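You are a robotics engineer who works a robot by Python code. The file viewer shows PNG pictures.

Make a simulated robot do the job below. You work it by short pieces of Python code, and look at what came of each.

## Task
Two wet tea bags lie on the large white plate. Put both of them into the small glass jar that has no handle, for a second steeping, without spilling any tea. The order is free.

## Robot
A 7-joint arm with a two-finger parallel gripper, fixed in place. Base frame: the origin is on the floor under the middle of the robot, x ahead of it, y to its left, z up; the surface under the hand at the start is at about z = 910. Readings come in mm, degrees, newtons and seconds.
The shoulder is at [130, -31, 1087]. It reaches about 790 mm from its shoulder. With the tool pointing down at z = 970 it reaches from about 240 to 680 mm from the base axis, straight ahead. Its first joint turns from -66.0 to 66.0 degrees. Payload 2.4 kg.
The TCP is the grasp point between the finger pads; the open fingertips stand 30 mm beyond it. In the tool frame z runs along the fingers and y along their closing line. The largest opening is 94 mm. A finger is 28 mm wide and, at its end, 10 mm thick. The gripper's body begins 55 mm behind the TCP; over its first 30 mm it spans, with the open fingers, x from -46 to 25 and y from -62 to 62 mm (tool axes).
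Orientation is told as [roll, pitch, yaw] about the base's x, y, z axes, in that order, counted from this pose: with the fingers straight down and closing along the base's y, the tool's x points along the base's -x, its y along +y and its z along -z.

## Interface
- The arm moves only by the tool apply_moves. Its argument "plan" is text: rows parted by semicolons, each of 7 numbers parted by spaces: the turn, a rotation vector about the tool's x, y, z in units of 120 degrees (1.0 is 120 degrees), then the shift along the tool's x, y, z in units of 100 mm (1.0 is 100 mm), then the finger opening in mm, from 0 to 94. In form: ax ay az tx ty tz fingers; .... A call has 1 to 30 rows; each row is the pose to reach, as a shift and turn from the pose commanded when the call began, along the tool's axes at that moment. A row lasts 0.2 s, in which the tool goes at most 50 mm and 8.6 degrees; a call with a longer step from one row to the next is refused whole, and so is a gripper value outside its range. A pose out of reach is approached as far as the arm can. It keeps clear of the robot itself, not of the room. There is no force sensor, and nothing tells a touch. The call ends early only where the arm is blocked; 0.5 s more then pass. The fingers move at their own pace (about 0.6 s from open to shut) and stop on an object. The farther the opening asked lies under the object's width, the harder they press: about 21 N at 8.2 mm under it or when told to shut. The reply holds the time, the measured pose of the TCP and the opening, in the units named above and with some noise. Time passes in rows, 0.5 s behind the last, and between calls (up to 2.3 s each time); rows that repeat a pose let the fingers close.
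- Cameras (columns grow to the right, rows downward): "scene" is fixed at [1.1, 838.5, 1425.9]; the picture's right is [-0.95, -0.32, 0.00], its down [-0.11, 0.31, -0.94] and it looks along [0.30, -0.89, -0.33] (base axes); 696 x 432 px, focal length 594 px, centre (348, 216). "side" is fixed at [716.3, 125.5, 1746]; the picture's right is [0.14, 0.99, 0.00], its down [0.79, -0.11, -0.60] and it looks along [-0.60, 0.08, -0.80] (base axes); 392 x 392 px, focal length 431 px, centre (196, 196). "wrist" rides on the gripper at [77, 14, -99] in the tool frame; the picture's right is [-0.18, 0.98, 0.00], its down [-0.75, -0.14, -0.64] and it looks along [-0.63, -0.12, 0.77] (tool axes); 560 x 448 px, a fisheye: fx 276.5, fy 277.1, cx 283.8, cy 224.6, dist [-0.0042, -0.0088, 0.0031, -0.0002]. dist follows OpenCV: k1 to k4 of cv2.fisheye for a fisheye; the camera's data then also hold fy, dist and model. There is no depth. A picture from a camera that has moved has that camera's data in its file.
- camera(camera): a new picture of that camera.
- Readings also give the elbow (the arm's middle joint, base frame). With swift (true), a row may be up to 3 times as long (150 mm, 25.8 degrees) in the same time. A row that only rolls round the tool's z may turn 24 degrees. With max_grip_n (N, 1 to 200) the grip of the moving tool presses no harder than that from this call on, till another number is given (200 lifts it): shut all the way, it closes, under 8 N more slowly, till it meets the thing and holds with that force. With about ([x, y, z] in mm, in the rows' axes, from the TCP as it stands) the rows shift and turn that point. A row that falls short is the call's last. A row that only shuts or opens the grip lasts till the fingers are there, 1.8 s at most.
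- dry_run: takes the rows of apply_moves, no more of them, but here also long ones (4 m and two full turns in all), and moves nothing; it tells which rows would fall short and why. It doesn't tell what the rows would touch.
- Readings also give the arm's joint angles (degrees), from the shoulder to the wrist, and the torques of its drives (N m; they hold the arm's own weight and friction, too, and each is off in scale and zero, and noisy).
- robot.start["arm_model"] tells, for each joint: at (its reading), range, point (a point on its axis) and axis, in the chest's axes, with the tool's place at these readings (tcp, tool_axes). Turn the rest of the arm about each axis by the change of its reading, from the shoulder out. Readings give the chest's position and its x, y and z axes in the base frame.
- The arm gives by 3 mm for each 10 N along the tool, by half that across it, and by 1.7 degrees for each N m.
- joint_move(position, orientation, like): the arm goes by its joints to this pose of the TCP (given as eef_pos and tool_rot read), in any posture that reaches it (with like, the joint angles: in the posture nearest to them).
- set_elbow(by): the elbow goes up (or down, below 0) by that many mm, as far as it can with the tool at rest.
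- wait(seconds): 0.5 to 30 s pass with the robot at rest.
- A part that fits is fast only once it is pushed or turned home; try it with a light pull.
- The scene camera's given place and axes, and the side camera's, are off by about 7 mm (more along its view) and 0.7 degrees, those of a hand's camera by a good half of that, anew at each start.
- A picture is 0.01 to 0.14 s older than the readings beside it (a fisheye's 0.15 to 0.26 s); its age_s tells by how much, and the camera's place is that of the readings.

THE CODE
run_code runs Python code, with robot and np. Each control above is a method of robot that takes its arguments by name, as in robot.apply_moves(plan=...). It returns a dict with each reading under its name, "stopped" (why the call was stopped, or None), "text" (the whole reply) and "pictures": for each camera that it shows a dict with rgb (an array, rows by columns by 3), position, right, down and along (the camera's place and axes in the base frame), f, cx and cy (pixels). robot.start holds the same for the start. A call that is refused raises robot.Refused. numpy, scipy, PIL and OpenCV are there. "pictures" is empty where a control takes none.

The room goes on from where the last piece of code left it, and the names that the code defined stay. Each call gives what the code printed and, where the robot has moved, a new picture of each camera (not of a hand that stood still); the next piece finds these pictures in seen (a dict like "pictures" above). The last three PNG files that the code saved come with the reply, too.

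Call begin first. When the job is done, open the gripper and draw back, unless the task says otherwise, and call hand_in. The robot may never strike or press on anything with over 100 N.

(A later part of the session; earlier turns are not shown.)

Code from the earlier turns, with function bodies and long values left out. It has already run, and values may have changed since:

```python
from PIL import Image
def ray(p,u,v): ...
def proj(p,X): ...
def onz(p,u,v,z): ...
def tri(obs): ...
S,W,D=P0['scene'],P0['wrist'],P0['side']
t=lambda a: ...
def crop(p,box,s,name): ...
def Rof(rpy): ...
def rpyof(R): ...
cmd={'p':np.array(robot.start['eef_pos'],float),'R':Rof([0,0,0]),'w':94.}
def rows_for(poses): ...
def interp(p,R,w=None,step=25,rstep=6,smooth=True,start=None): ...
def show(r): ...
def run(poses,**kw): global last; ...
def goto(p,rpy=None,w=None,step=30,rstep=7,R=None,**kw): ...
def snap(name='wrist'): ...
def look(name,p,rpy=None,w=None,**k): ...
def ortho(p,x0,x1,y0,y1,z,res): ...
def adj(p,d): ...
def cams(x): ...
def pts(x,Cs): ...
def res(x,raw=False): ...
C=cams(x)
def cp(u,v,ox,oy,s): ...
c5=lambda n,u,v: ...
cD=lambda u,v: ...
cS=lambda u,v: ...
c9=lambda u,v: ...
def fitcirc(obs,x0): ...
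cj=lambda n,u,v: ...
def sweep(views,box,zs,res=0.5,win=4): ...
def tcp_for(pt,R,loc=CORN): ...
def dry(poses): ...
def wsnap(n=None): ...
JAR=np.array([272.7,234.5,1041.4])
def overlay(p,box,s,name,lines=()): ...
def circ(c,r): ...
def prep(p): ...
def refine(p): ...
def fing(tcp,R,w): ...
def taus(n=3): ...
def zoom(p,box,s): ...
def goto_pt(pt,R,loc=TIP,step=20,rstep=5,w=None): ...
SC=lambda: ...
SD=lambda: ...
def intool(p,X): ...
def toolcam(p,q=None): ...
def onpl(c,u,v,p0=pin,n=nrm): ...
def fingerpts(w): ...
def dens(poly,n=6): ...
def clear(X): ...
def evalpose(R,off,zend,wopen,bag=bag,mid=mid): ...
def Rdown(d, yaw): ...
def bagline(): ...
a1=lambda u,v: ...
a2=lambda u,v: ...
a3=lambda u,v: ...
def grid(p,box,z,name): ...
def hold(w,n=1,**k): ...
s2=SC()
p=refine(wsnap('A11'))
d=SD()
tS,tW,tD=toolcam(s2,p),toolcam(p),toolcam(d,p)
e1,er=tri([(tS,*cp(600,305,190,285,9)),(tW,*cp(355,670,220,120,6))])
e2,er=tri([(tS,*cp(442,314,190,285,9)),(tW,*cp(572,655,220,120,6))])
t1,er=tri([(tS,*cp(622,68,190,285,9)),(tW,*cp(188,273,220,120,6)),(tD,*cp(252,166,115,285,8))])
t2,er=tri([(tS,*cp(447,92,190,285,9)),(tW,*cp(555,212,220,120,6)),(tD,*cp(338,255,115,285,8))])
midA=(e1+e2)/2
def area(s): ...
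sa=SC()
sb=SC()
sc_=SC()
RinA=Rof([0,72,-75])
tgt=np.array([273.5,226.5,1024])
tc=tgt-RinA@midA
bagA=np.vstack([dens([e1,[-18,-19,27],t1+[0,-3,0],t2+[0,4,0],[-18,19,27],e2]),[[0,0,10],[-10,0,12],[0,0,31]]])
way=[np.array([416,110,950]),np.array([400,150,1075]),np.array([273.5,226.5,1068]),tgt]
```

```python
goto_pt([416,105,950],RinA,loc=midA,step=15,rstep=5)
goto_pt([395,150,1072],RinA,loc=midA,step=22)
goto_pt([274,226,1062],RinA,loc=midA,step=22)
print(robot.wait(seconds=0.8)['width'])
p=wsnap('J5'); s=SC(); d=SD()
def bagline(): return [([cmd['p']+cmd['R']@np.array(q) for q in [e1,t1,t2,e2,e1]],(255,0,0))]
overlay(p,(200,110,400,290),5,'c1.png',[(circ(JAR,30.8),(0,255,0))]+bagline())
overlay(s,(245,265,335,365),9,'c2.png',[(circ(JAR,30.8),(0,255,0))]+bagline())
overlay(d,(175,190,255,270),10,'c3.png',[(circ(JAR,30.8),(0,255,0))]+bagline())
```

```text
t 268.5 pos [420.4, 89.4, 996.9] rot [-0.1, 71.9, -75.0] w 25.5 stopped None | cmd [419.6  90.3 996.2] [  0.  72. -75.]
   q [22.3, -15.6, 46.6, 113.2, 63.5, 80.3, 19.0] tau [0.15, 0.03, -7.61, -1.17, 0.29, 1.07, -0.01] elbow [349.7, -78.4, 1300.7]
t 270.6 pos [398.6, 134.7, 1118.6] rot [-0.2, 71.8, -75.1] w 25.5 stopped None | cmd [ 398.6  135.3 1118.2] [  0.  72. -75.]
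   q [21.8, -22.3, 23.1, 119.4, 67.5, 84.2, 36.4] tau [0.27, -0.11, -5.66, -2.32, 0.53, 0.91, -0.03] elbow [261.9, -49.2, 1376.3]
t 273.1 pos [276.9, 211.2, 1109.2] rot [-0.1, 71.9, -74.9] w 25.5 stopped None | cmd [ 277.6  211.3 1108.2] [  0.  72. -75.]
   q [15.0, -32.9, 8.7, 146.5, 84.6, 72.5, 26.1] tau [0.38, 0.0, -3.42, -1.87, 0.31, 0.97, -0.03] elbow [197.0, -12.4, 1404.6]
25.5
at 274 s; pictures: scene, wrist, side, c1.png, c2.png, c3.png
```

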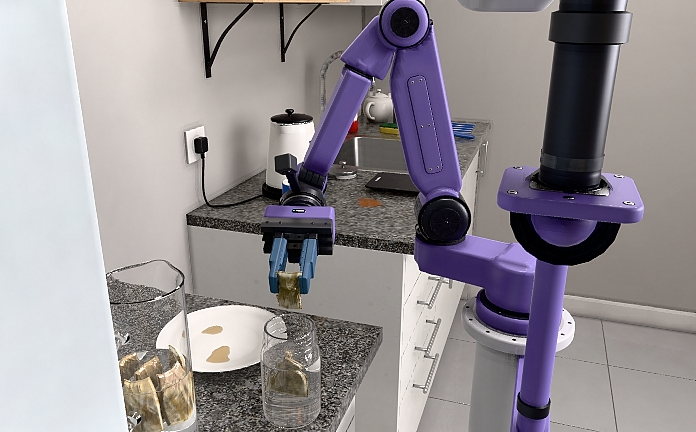

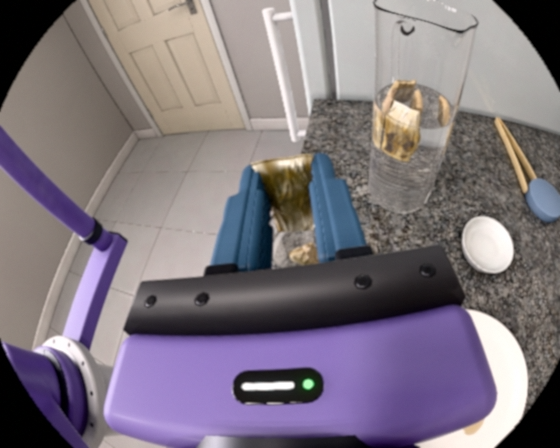

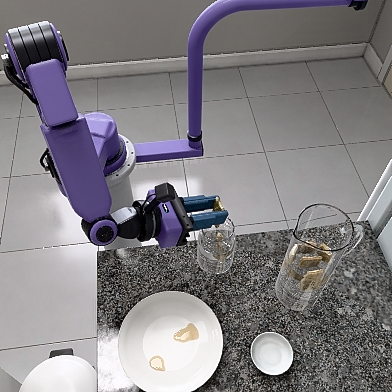

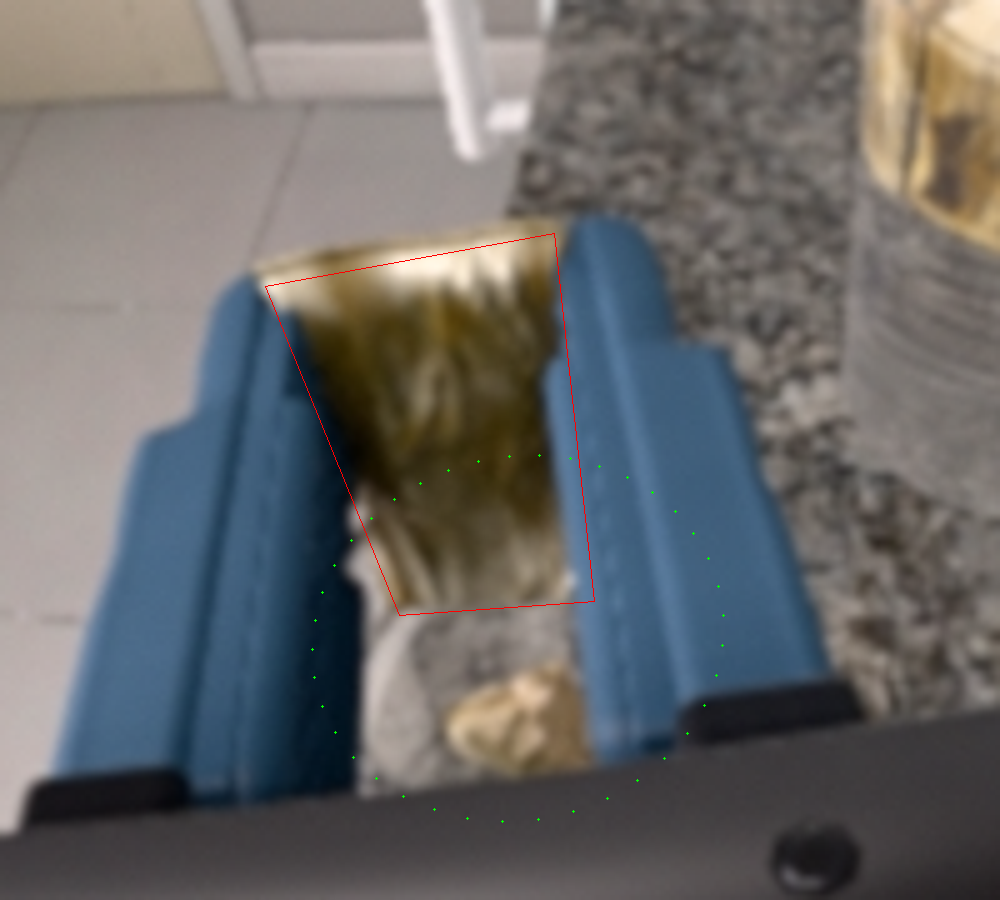

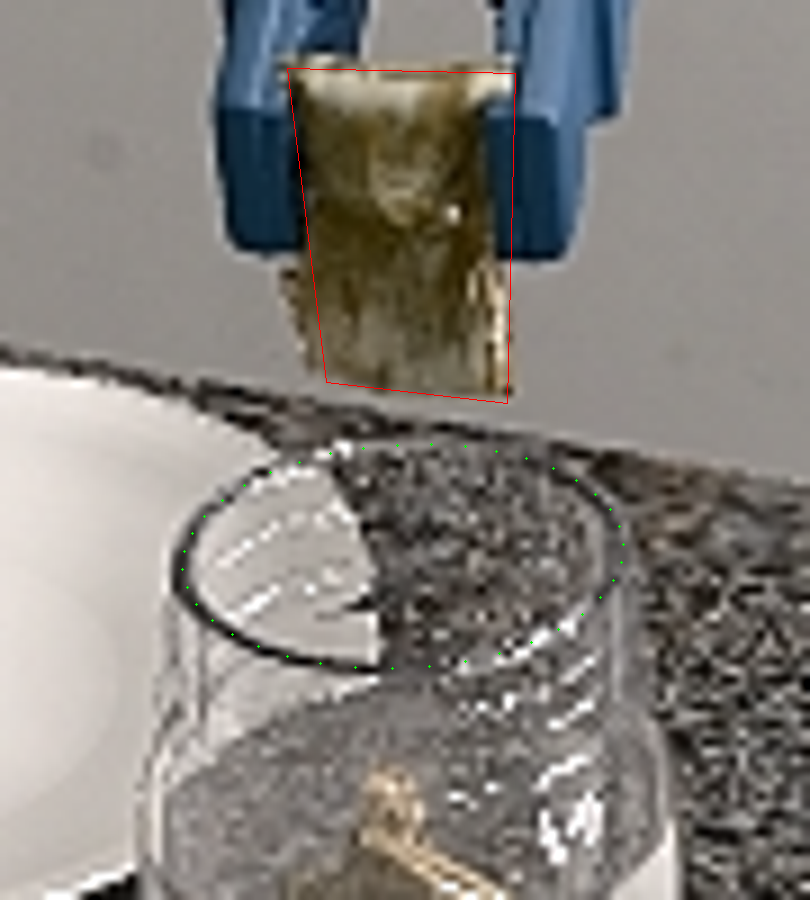

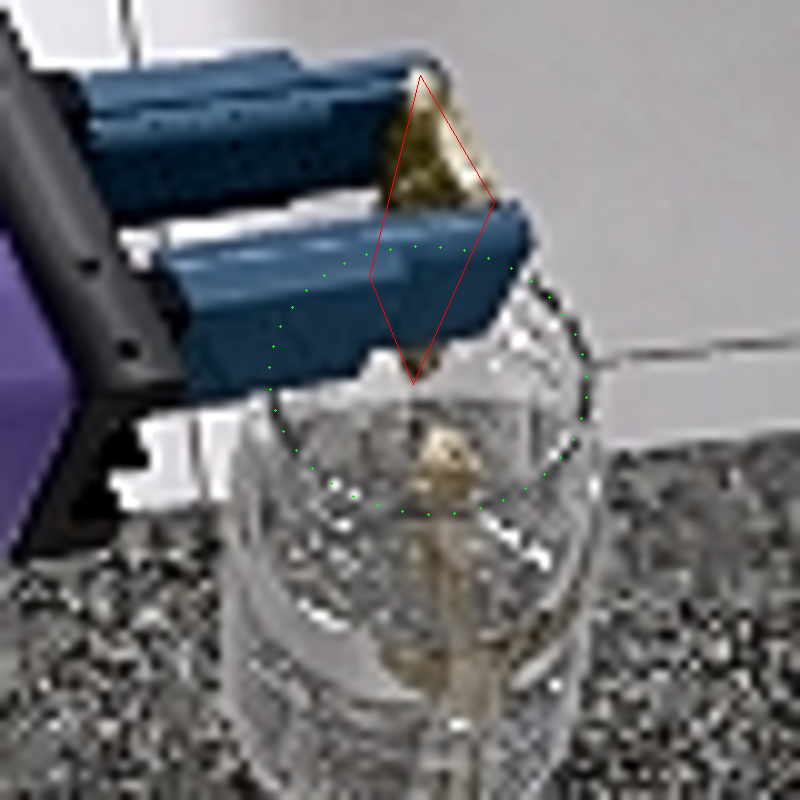

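```python
RinA=Rof([0,71,-69])
tgt=np.array([274.5,225,1026]);tc=tgt-RinA@midA
print('finger clr',[clear(tc+fingerpts(w)@RinA.T).min().round(1) for w in(25.5,36,46,54)],'bag clr',min(clear(tc+[0,0,h]+bagA@RinA.T).min() for h in range(-40,30,5)))
goto_pt([274.5,225,1056],RinA,loc=midA,step=10,rstep=3)
goto_pt([274.5,225,1038],RinA,loc=midA,step=8); ta=taus(1)
goto_pt(tgt,RinA,loc=midA,step=5); print(taus(2)-ta)
p=wsnap('J6'); s=SC(); d=SD()
overlay(p,(200,110,400,290),5,'c1.png',[(circ(JAR,30.8),(0,255,0))]+bagline())
overlay(s,(245,280,335,380),9,'c2.png',[(circ(JAR,30.8),(0,255,0))]+bagline())
overlay(d,(175,190,255,270),10,'c3.png',[(circ(JAR,30.8),(0,255,0))]+bagline())
```

```text
finger clr [np.float64(6.2), np.float64(5.3), np.float64(5.3), np.float64(5.3)] bag clr 7.369137398724085
t 275.0 pos [279.0, 211.1, 1103.1] rot [-0.1, 70.9, -68.9] w 25.5 stopped None | cmd [ 279.3  211.5 1102.4] [  0.  71. -69.]
   q [18.2, -37.8, 13.0, 141.0, 80.1, 73.5, 27.3] tau [0.34, -0.09, -4.19, -1.9, 0.33, 0.99, 0.04] elbow [212.7, -10.0, 1399.7]
t 276.1 pos [277.5, 211.6, 1083.5] rot [-0.1, 71.0, -69.0] w 25.5 stopped None | cmd [ 279.3  211.5 1084.4] [  0.  71. -69.]
   q [17.8, -37.6, 17.1, 142.0, 81.8, 72.7, 21.9] tau [0.06, -0.16, -4.74, -1.32, 0.32, 0.86, 0.03] elbow [231.3, -3.7, 1389.5]
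t 277.7 pos [277.4, 210.2, 1072.4] rot [-0.1, 70.9, -69.0] w 25.5 stopped None | cmd [ 279.3  211.5 1072.4] [  0.  71. -69.]
   q [17.8, -37.3, 19.8, 142.3, 82.5, 72.3, 18.8] tau [0.08, -0.16, -4.69, -1.31, 0.26, 0.93, 0.02] elbow [242.4, 0.3, 1384.0]
[-0.17  0.02 -0.02  0.3  -0.04  0.04 -0.02]
at 279 s; pictures: scene, wrist, side, c1.png, c2.png, c3.png
```

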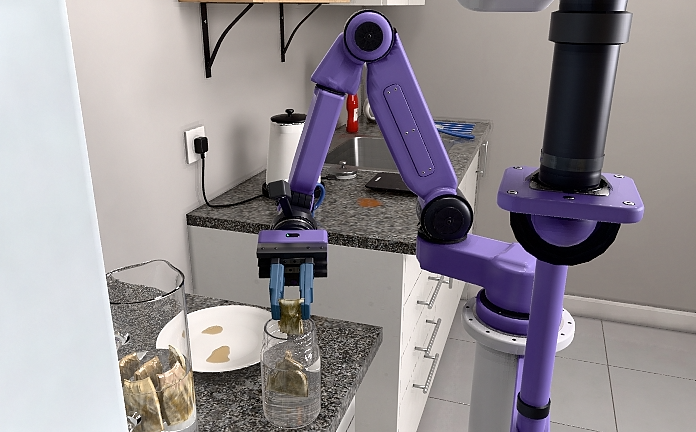

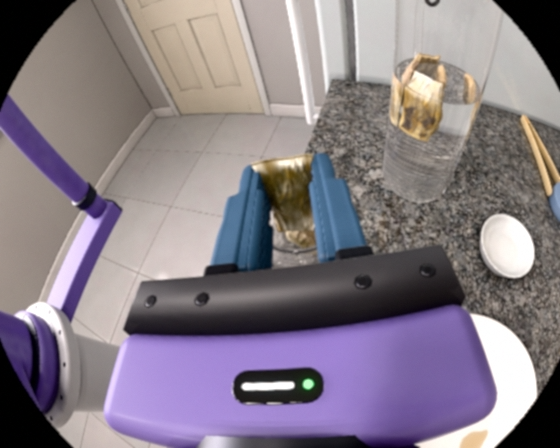

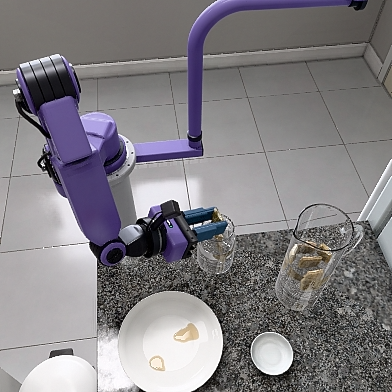

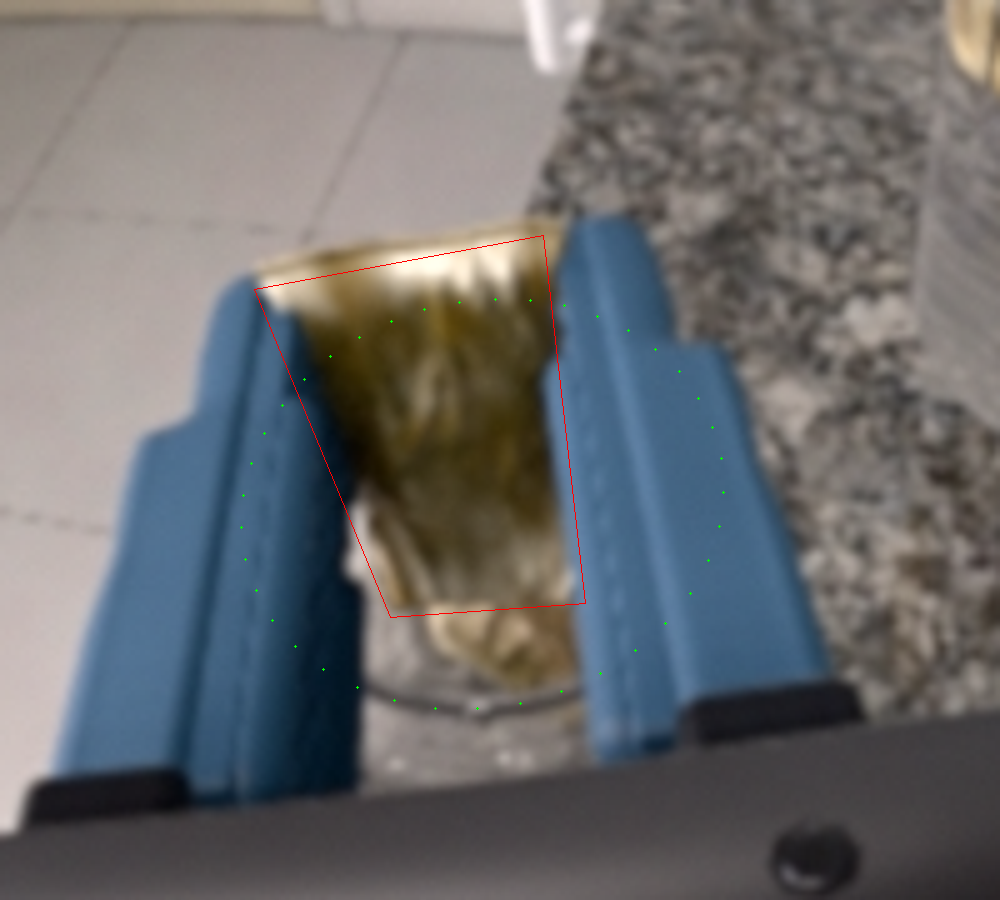

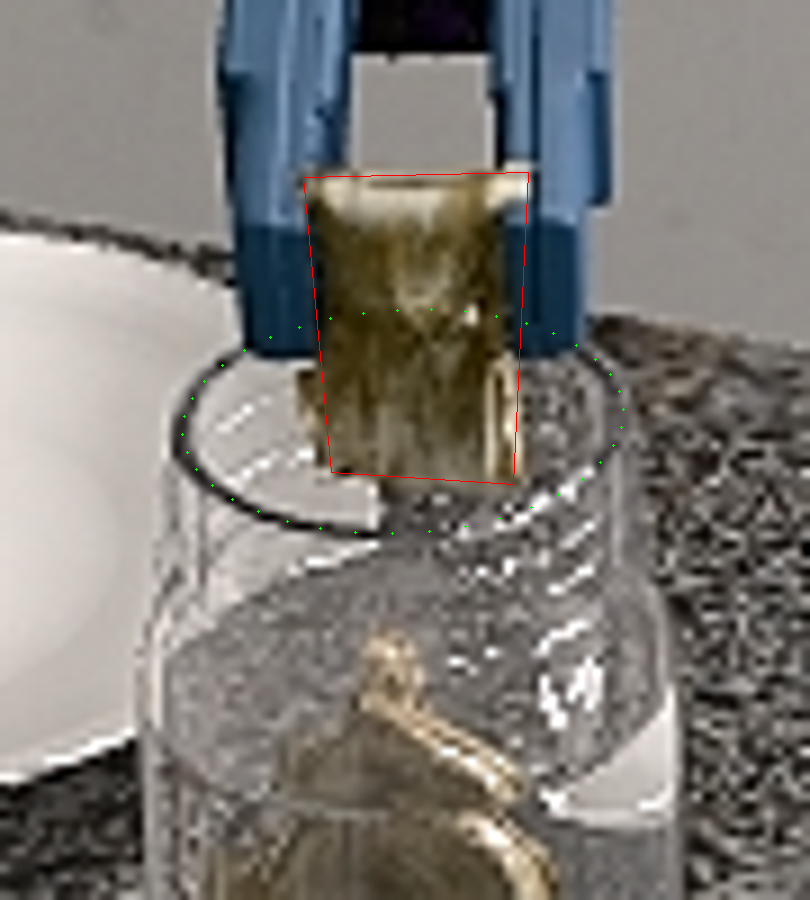

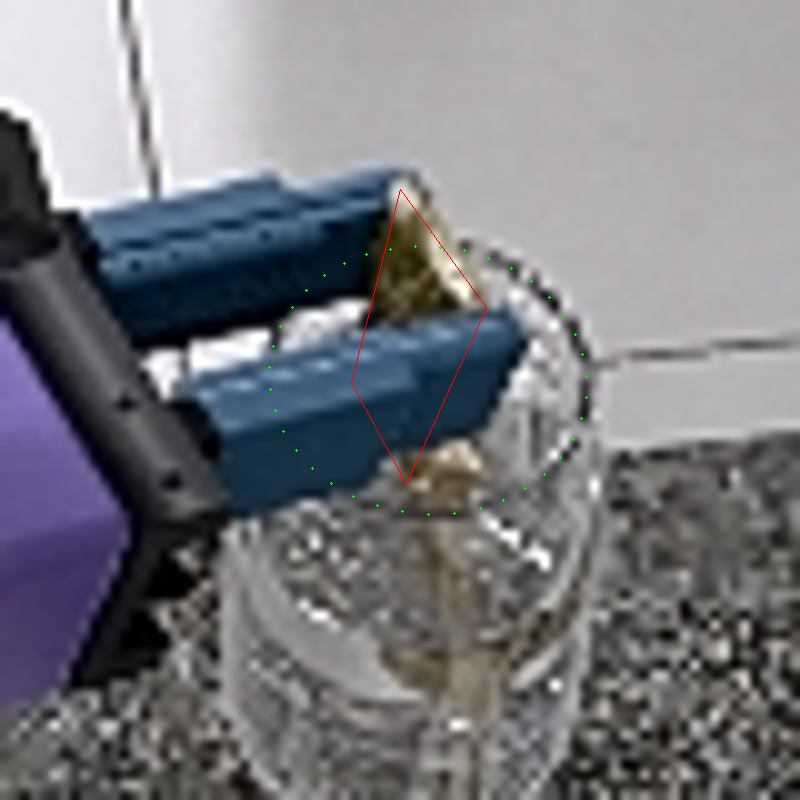

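```python
goto_pt([275.3,225.3,1024.8],RinA,loc=midA,step=3)
print(hold(48,3)); s1=SC()
robot.wait(seconds=2); s=SC(); p=wsnap(); d=SD()
Image.fromarray(np.hstack([zoom(q,(245,290,335,432),7) for q in (s1,s)])).save('c2.png')
crop(p,(200,130,400,290),5,'c1.png')
```

```text
t 279.2 pos [281.0, 210.8, 1072.0] rot [-0.1, 70.9, -69.0] w 25.5 stopped None | cmd [ 280.1  211.8 1071.2] [  0.  71. -69.]
   q [17.9, -37.2, 20.2, 142.1, 82.4, 72.4, 18.7] tau [0.53, 0.01, -4.59, -1.41, 0.2, 1.04, 0.02] elbow [246.4, 0.7, 1383.6]
47.9
at 283 s; pictures: scene, wrist, side, c2.png, c1.png
```

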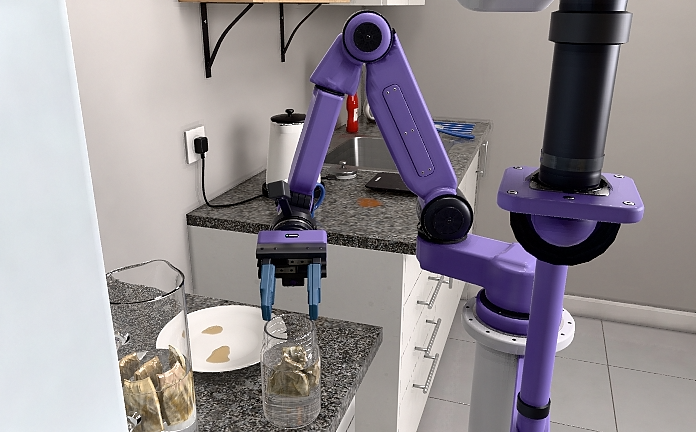

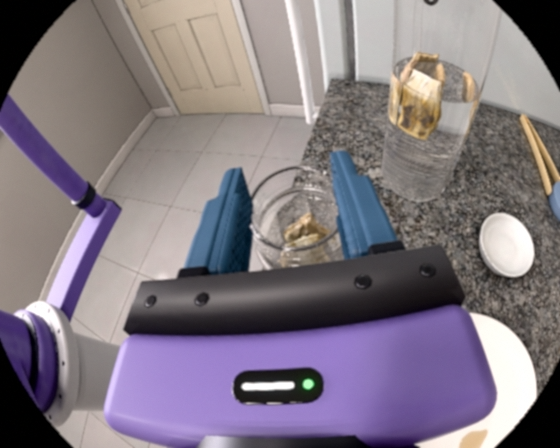

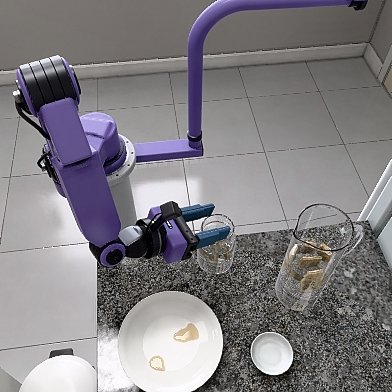

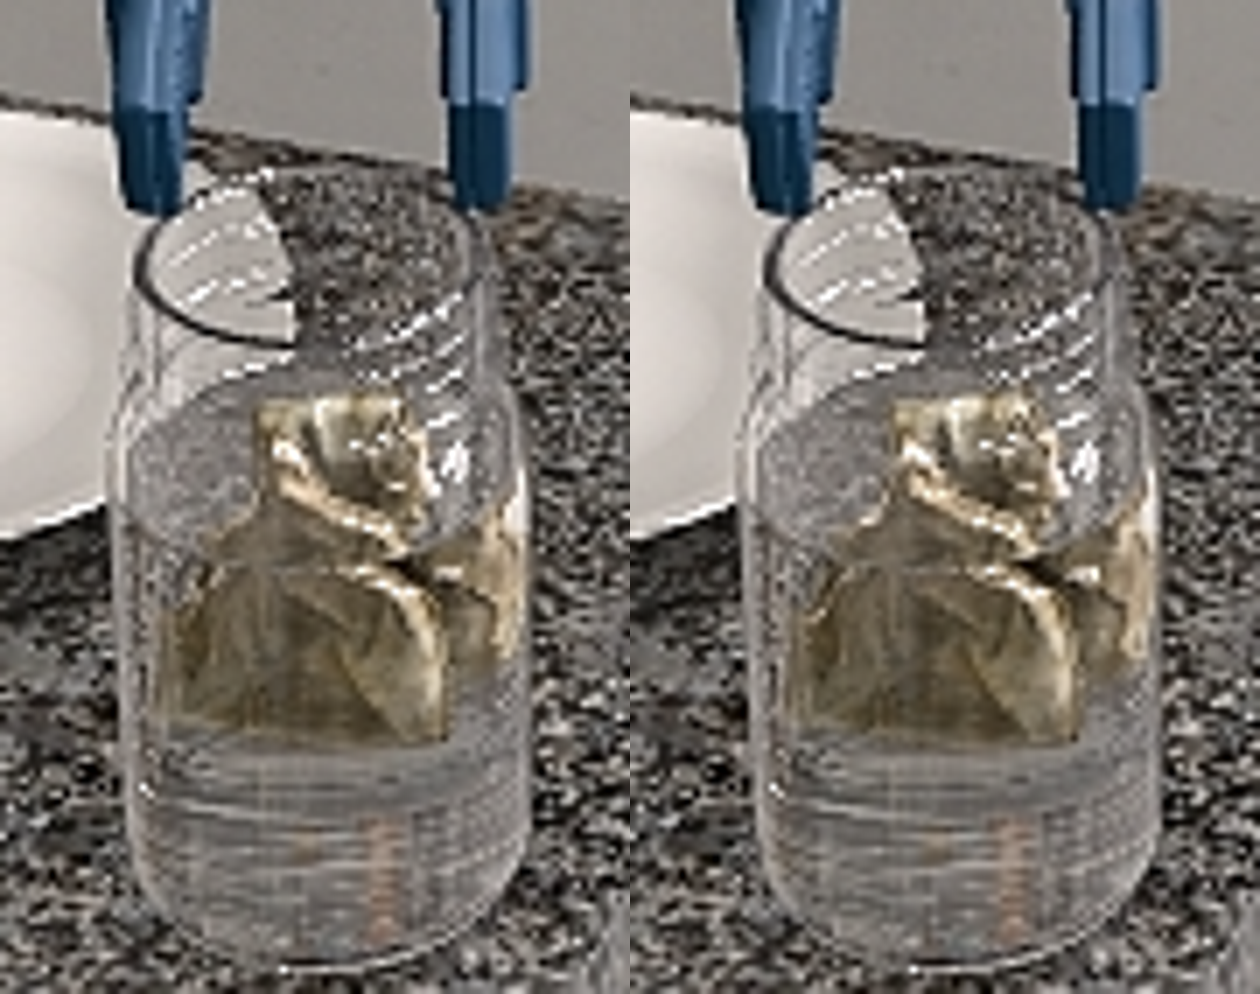

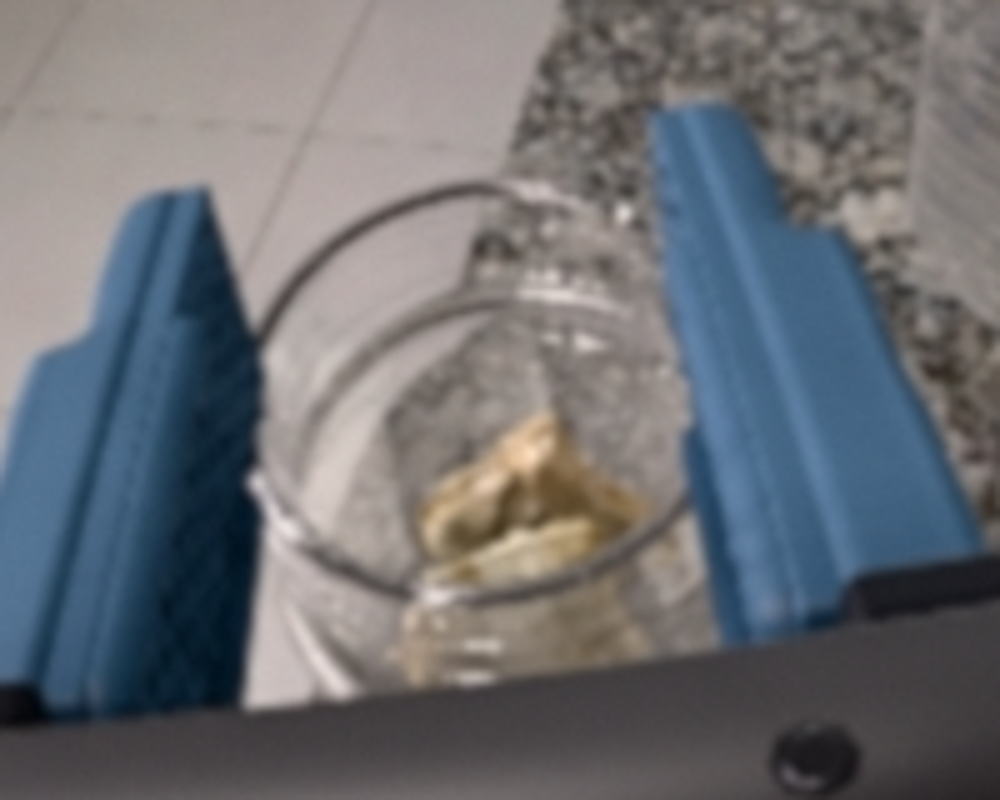

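```python
goto(cmd['p']+[8,-4,60],step=15)
goto([400,130,1160],[0,30,-40],step=30,rstep=6)
goto([380,130,1160],[0,0,0],w=94,step=30,rstep=6)
goto([300,205,1160],[0,0,0]); robot.wait(seconds=0.8); f2=refine(wsnap('F2'))
goto([380,130,1115],[0,0,0]); robot.wait(seconds=0.8); f4=refine(wsnap('F4'))
goto([416,90,1232],[0,0,0]); robot.wait(seconds=3)
s=SC(); d=SD()
bx=(225,560,0,340)
Image.fromarray(np.vstack([np.hstack([ortho(q,*bx,911,0.5)[0] for q in (C['W2'],f2)]),np.hstack([ortho(q,*bx,911,0.5)[0] for q in (C['W4'],f4)])])).save('c1.png')
Image.fromarray(np.hstack([zoom(q,(150,290,340,432),5) for q in (S,s)])).save('c2.png')
Image.fromarray(np.hstack([zoom(q,(110,200,300,392),5) for q in (D,d)])).save('c3.png')
```

```text
t 284.3 pos [287.8, 207.8, 1131.8] rot [0.0, 70.9, -69.0] w 47.9 stopped None | cmd [ 288.1  207.8 1131.2] [  0.  71. -69.]
   q [18.3, -36.4, 8.1, 137.9, 76.8, 75.8, 35.2] tau [0.14, -0.17, -3.73, -2.33, 0.51, 0.89, 0.01] elbow [192.0, -21.2, 1400.8]
t 287.3 pos [399.4, 129.6, 1161.1] rot [0.2, 30.1, -40.0] w 47.9 stopped None | cmd [ 400.  130. 1160.] [  0.  30. -40.]
   q [15.8, -32.1, 14.6, 94.7, 24.7, 88.6, 51.7] tau [-0.09, -0.34, -6.32, -3.55, 0.4, 0.37, 0.06] elbow [223.5, -10.2, 1393.6]
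t 290.1 pos [380.9, 129.5, 1160.2] rot [-0.1, -0.2, 0.1] w 94.0 stopped None | cmd [ 380.  130. 1160.] [-0.  0.  0.]
   q [15.3, -48.6, 1.7, 105.1, -0.2, 73.3, 33.3] tau [-0.23, -0.47, -4.84, -3.83, -0.05, 0.04, 0.07] elbow [157.3, -16.5, 1409.6]
t 291.7 pos [299.2, 203.0, 1161.4] rot [-0.1, -0.2, 0.0] w 94.0 stopped None | cmd [ 300.  205. 1160.] [ 0.  0. -0.]
   q [3.6, -55.6, -4.3, 111.2, -0.2, 73.2, 52.0] tau [0.06, -0.17, -3.65, -3.77, 0.06, 0.03, 0.0] elbow [136.1, -6.0, 1413.0]
refine n 440 d [-0.53  0.7   0.56  0.01  0.   -0.08] rms 0.22 tcp [ 300.24  202.79 1161.87] [-0.09 -0.06  0.03] corner [ 315.97  203.75 1131.89]
t 294.1 pos [378.5, 128.6, 1115.8] rot [0.0, -0.1, 0.1] w 94.0 stopped None | cmd [ 380.  130. 1115.] [0. 0. 0.]
   q [14.8, -48.1, 3.8, 112.4, -0.1, 64.0, 33.3] tau [0.21, -0.22, -4.8, -3.0, -0.15, -0.11, 0.03] elbow [167.4, -8.4, 1409.4]
refine n 485 d [ 0.38 -0.26  0.27 -0.04 -0.08  0.04] rms 0.17 tcp [ 378.74  129.32 1116.31] [-0.14 -0.08  0.  ] corner [ 394.48  130.25 1086.33]
t 296.5 pos [415.0, 88.6, 1231.8] rot [0.0, -0.1, 0.0] w 94.0 stopped None | cmd [ 416.   90. 1232.] [0. 0. 0.]
   q [16.1, -39.8, 3.5, 87.7, -0.1, 88.9, 23.7] tau [0.24, -0.33, -4.63, -3.33, -0.16, -0.09, 0.03] elbow [169.9, -19.7, 1409.9]
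at 300 s; pictures: scene, wrist, side, c1.png, c2.png, c3.png
```

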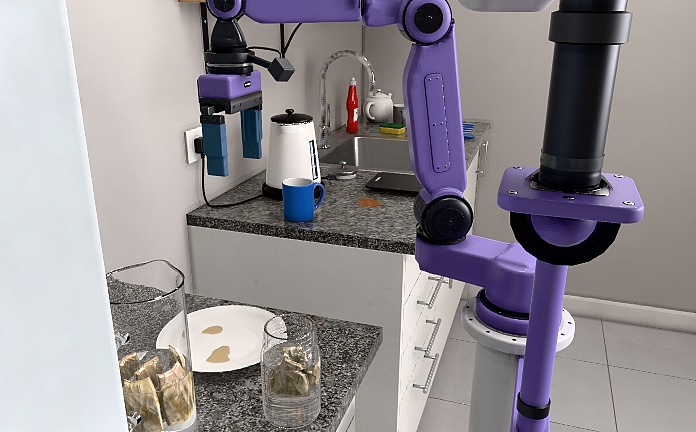

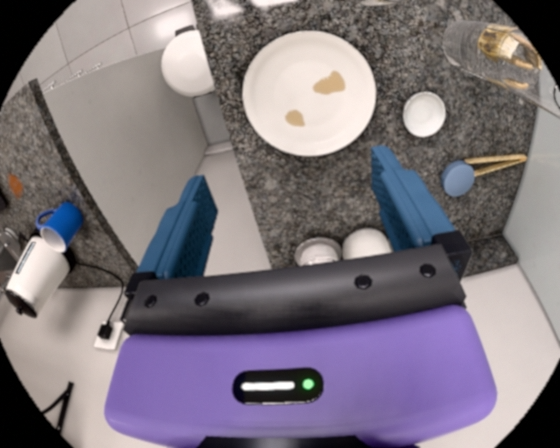

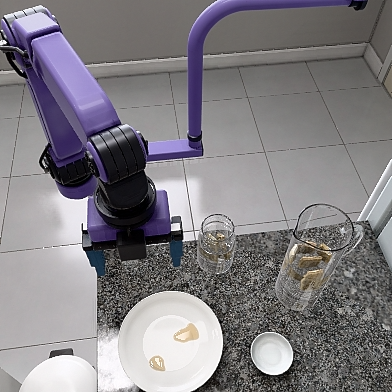

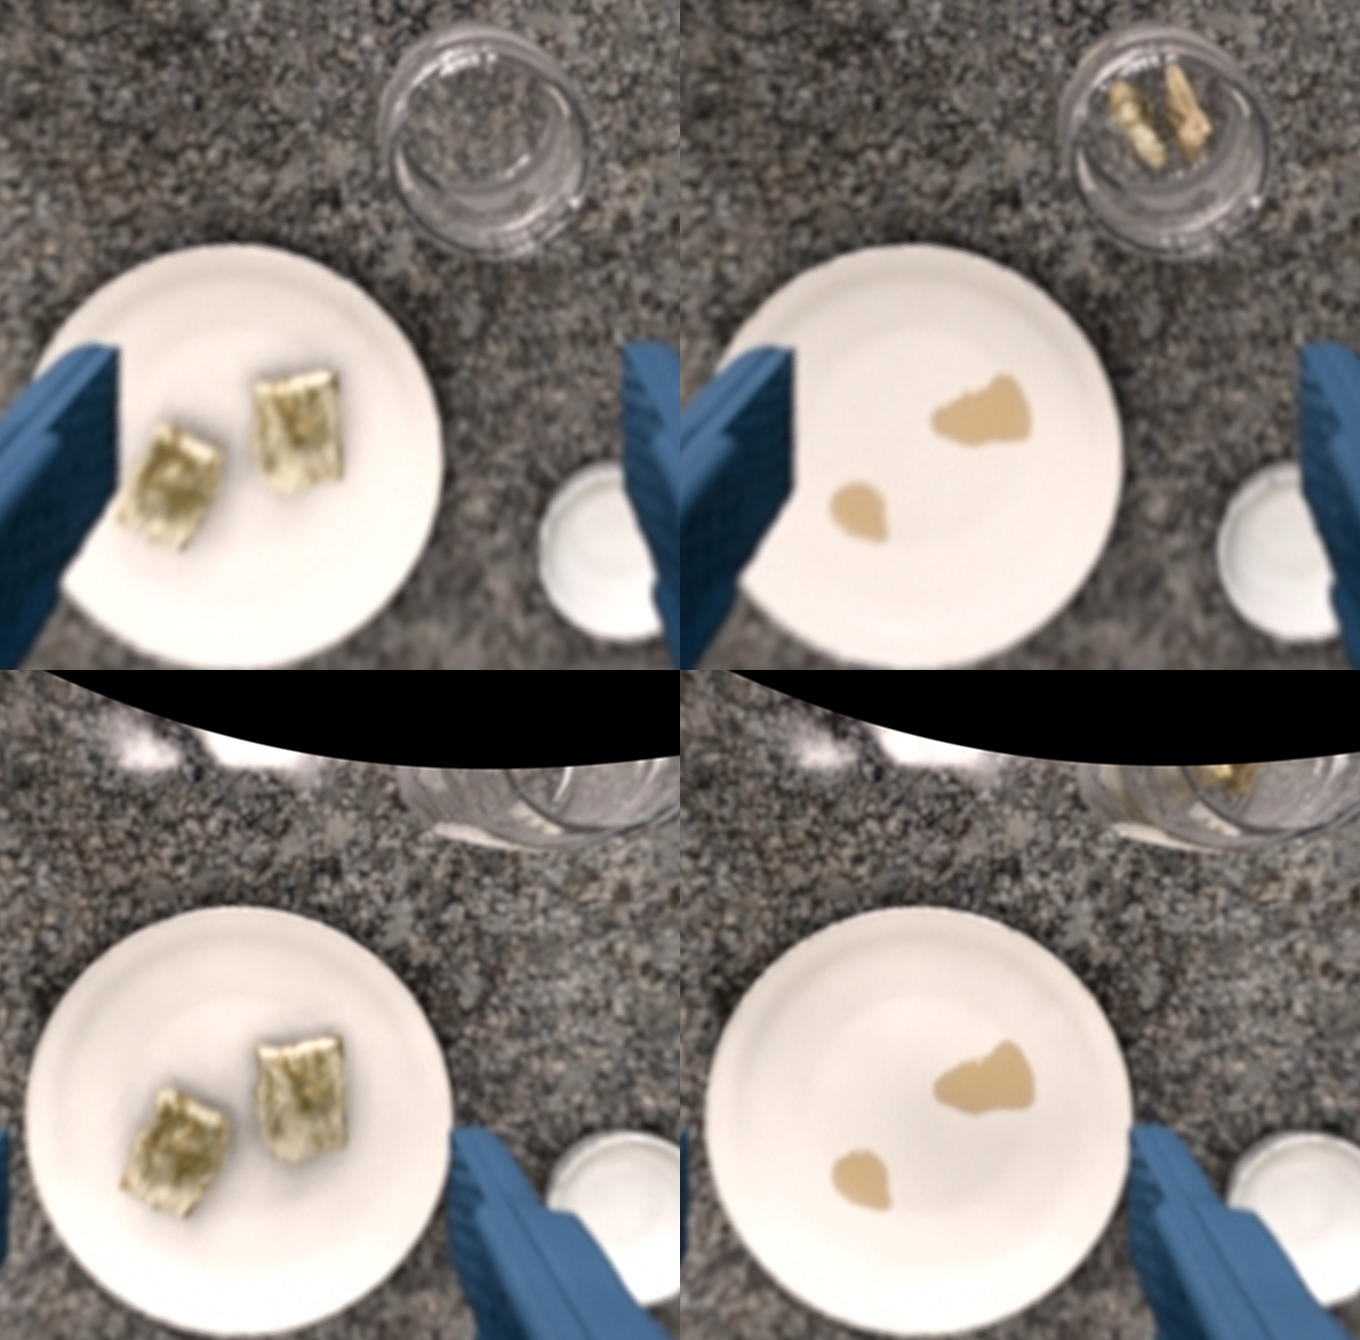

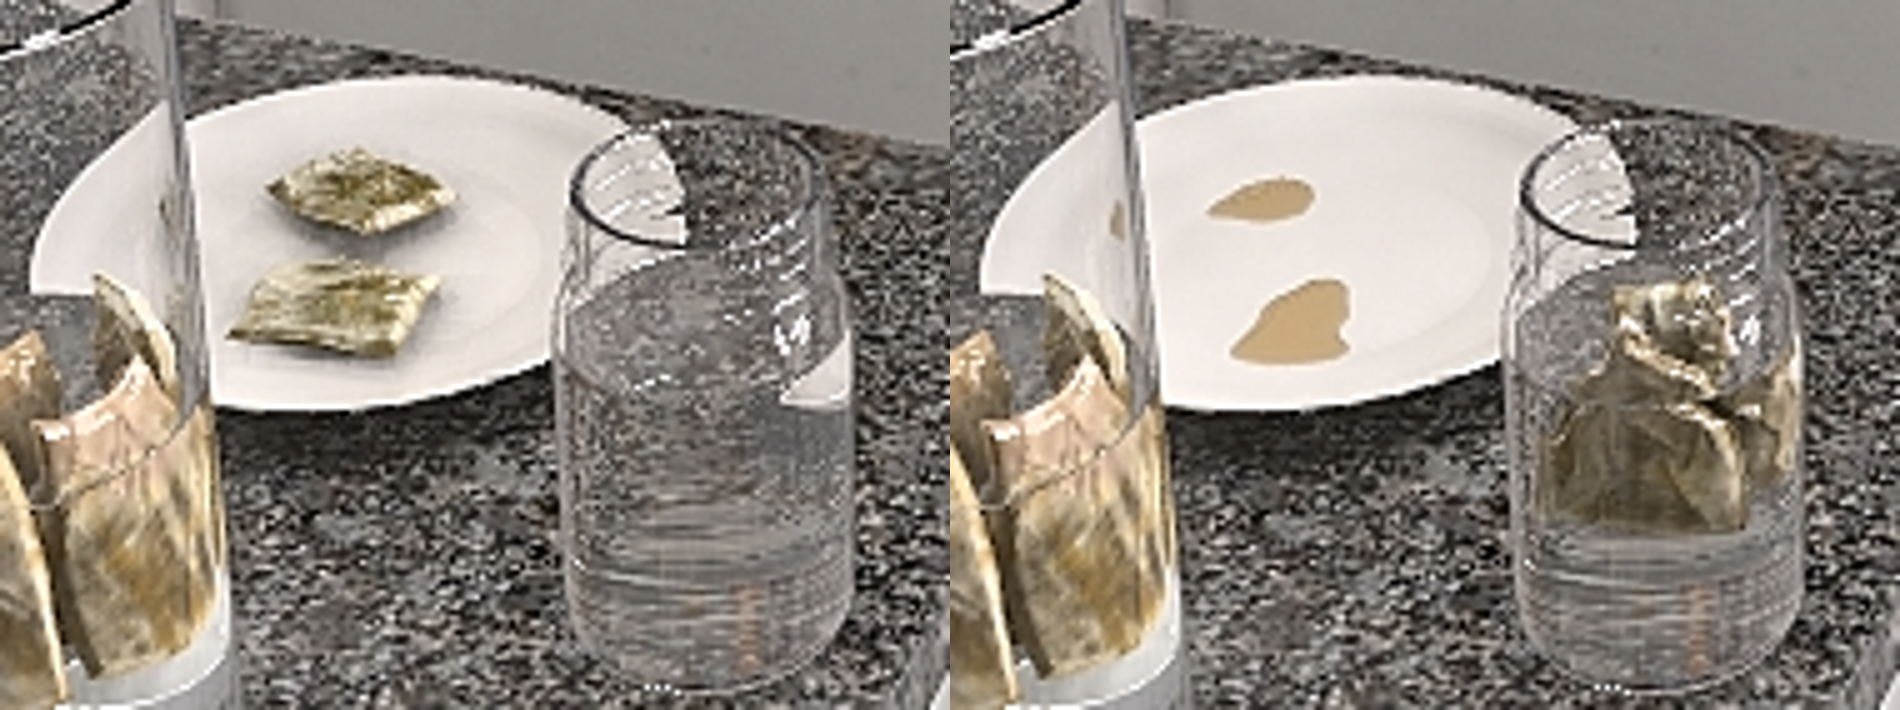

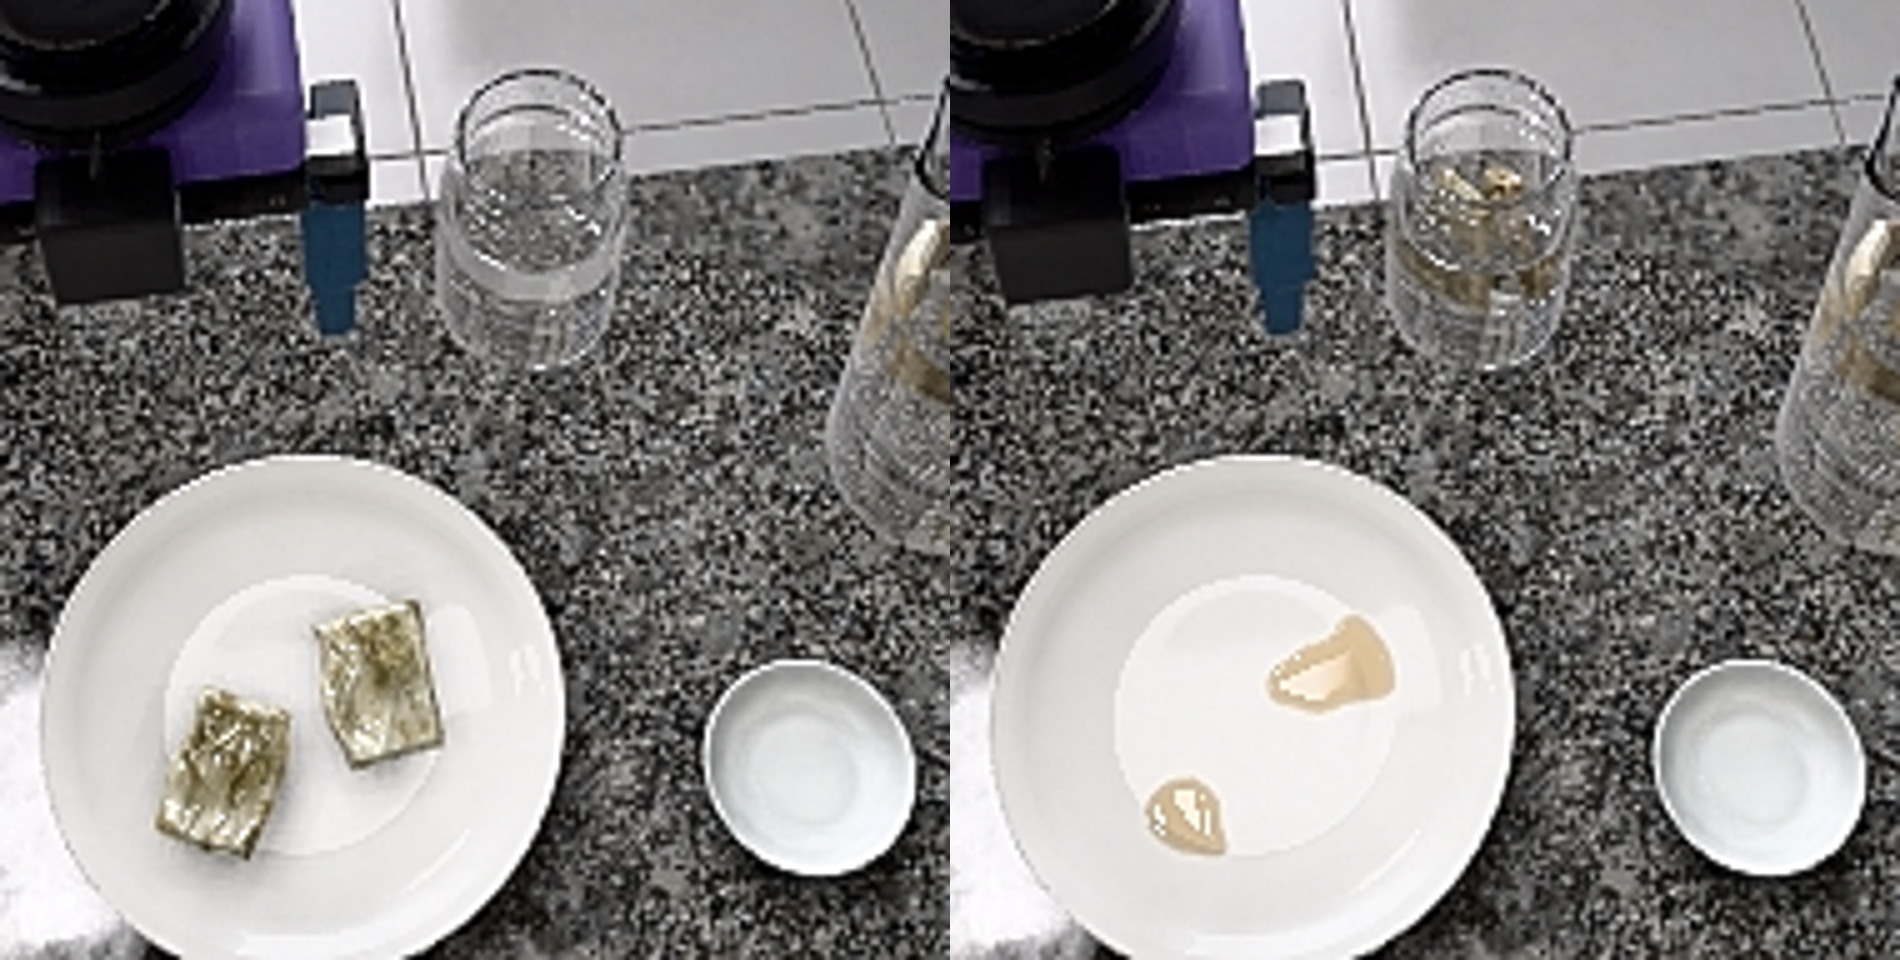

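Request:
hand_in()

```text
Handed in.
```

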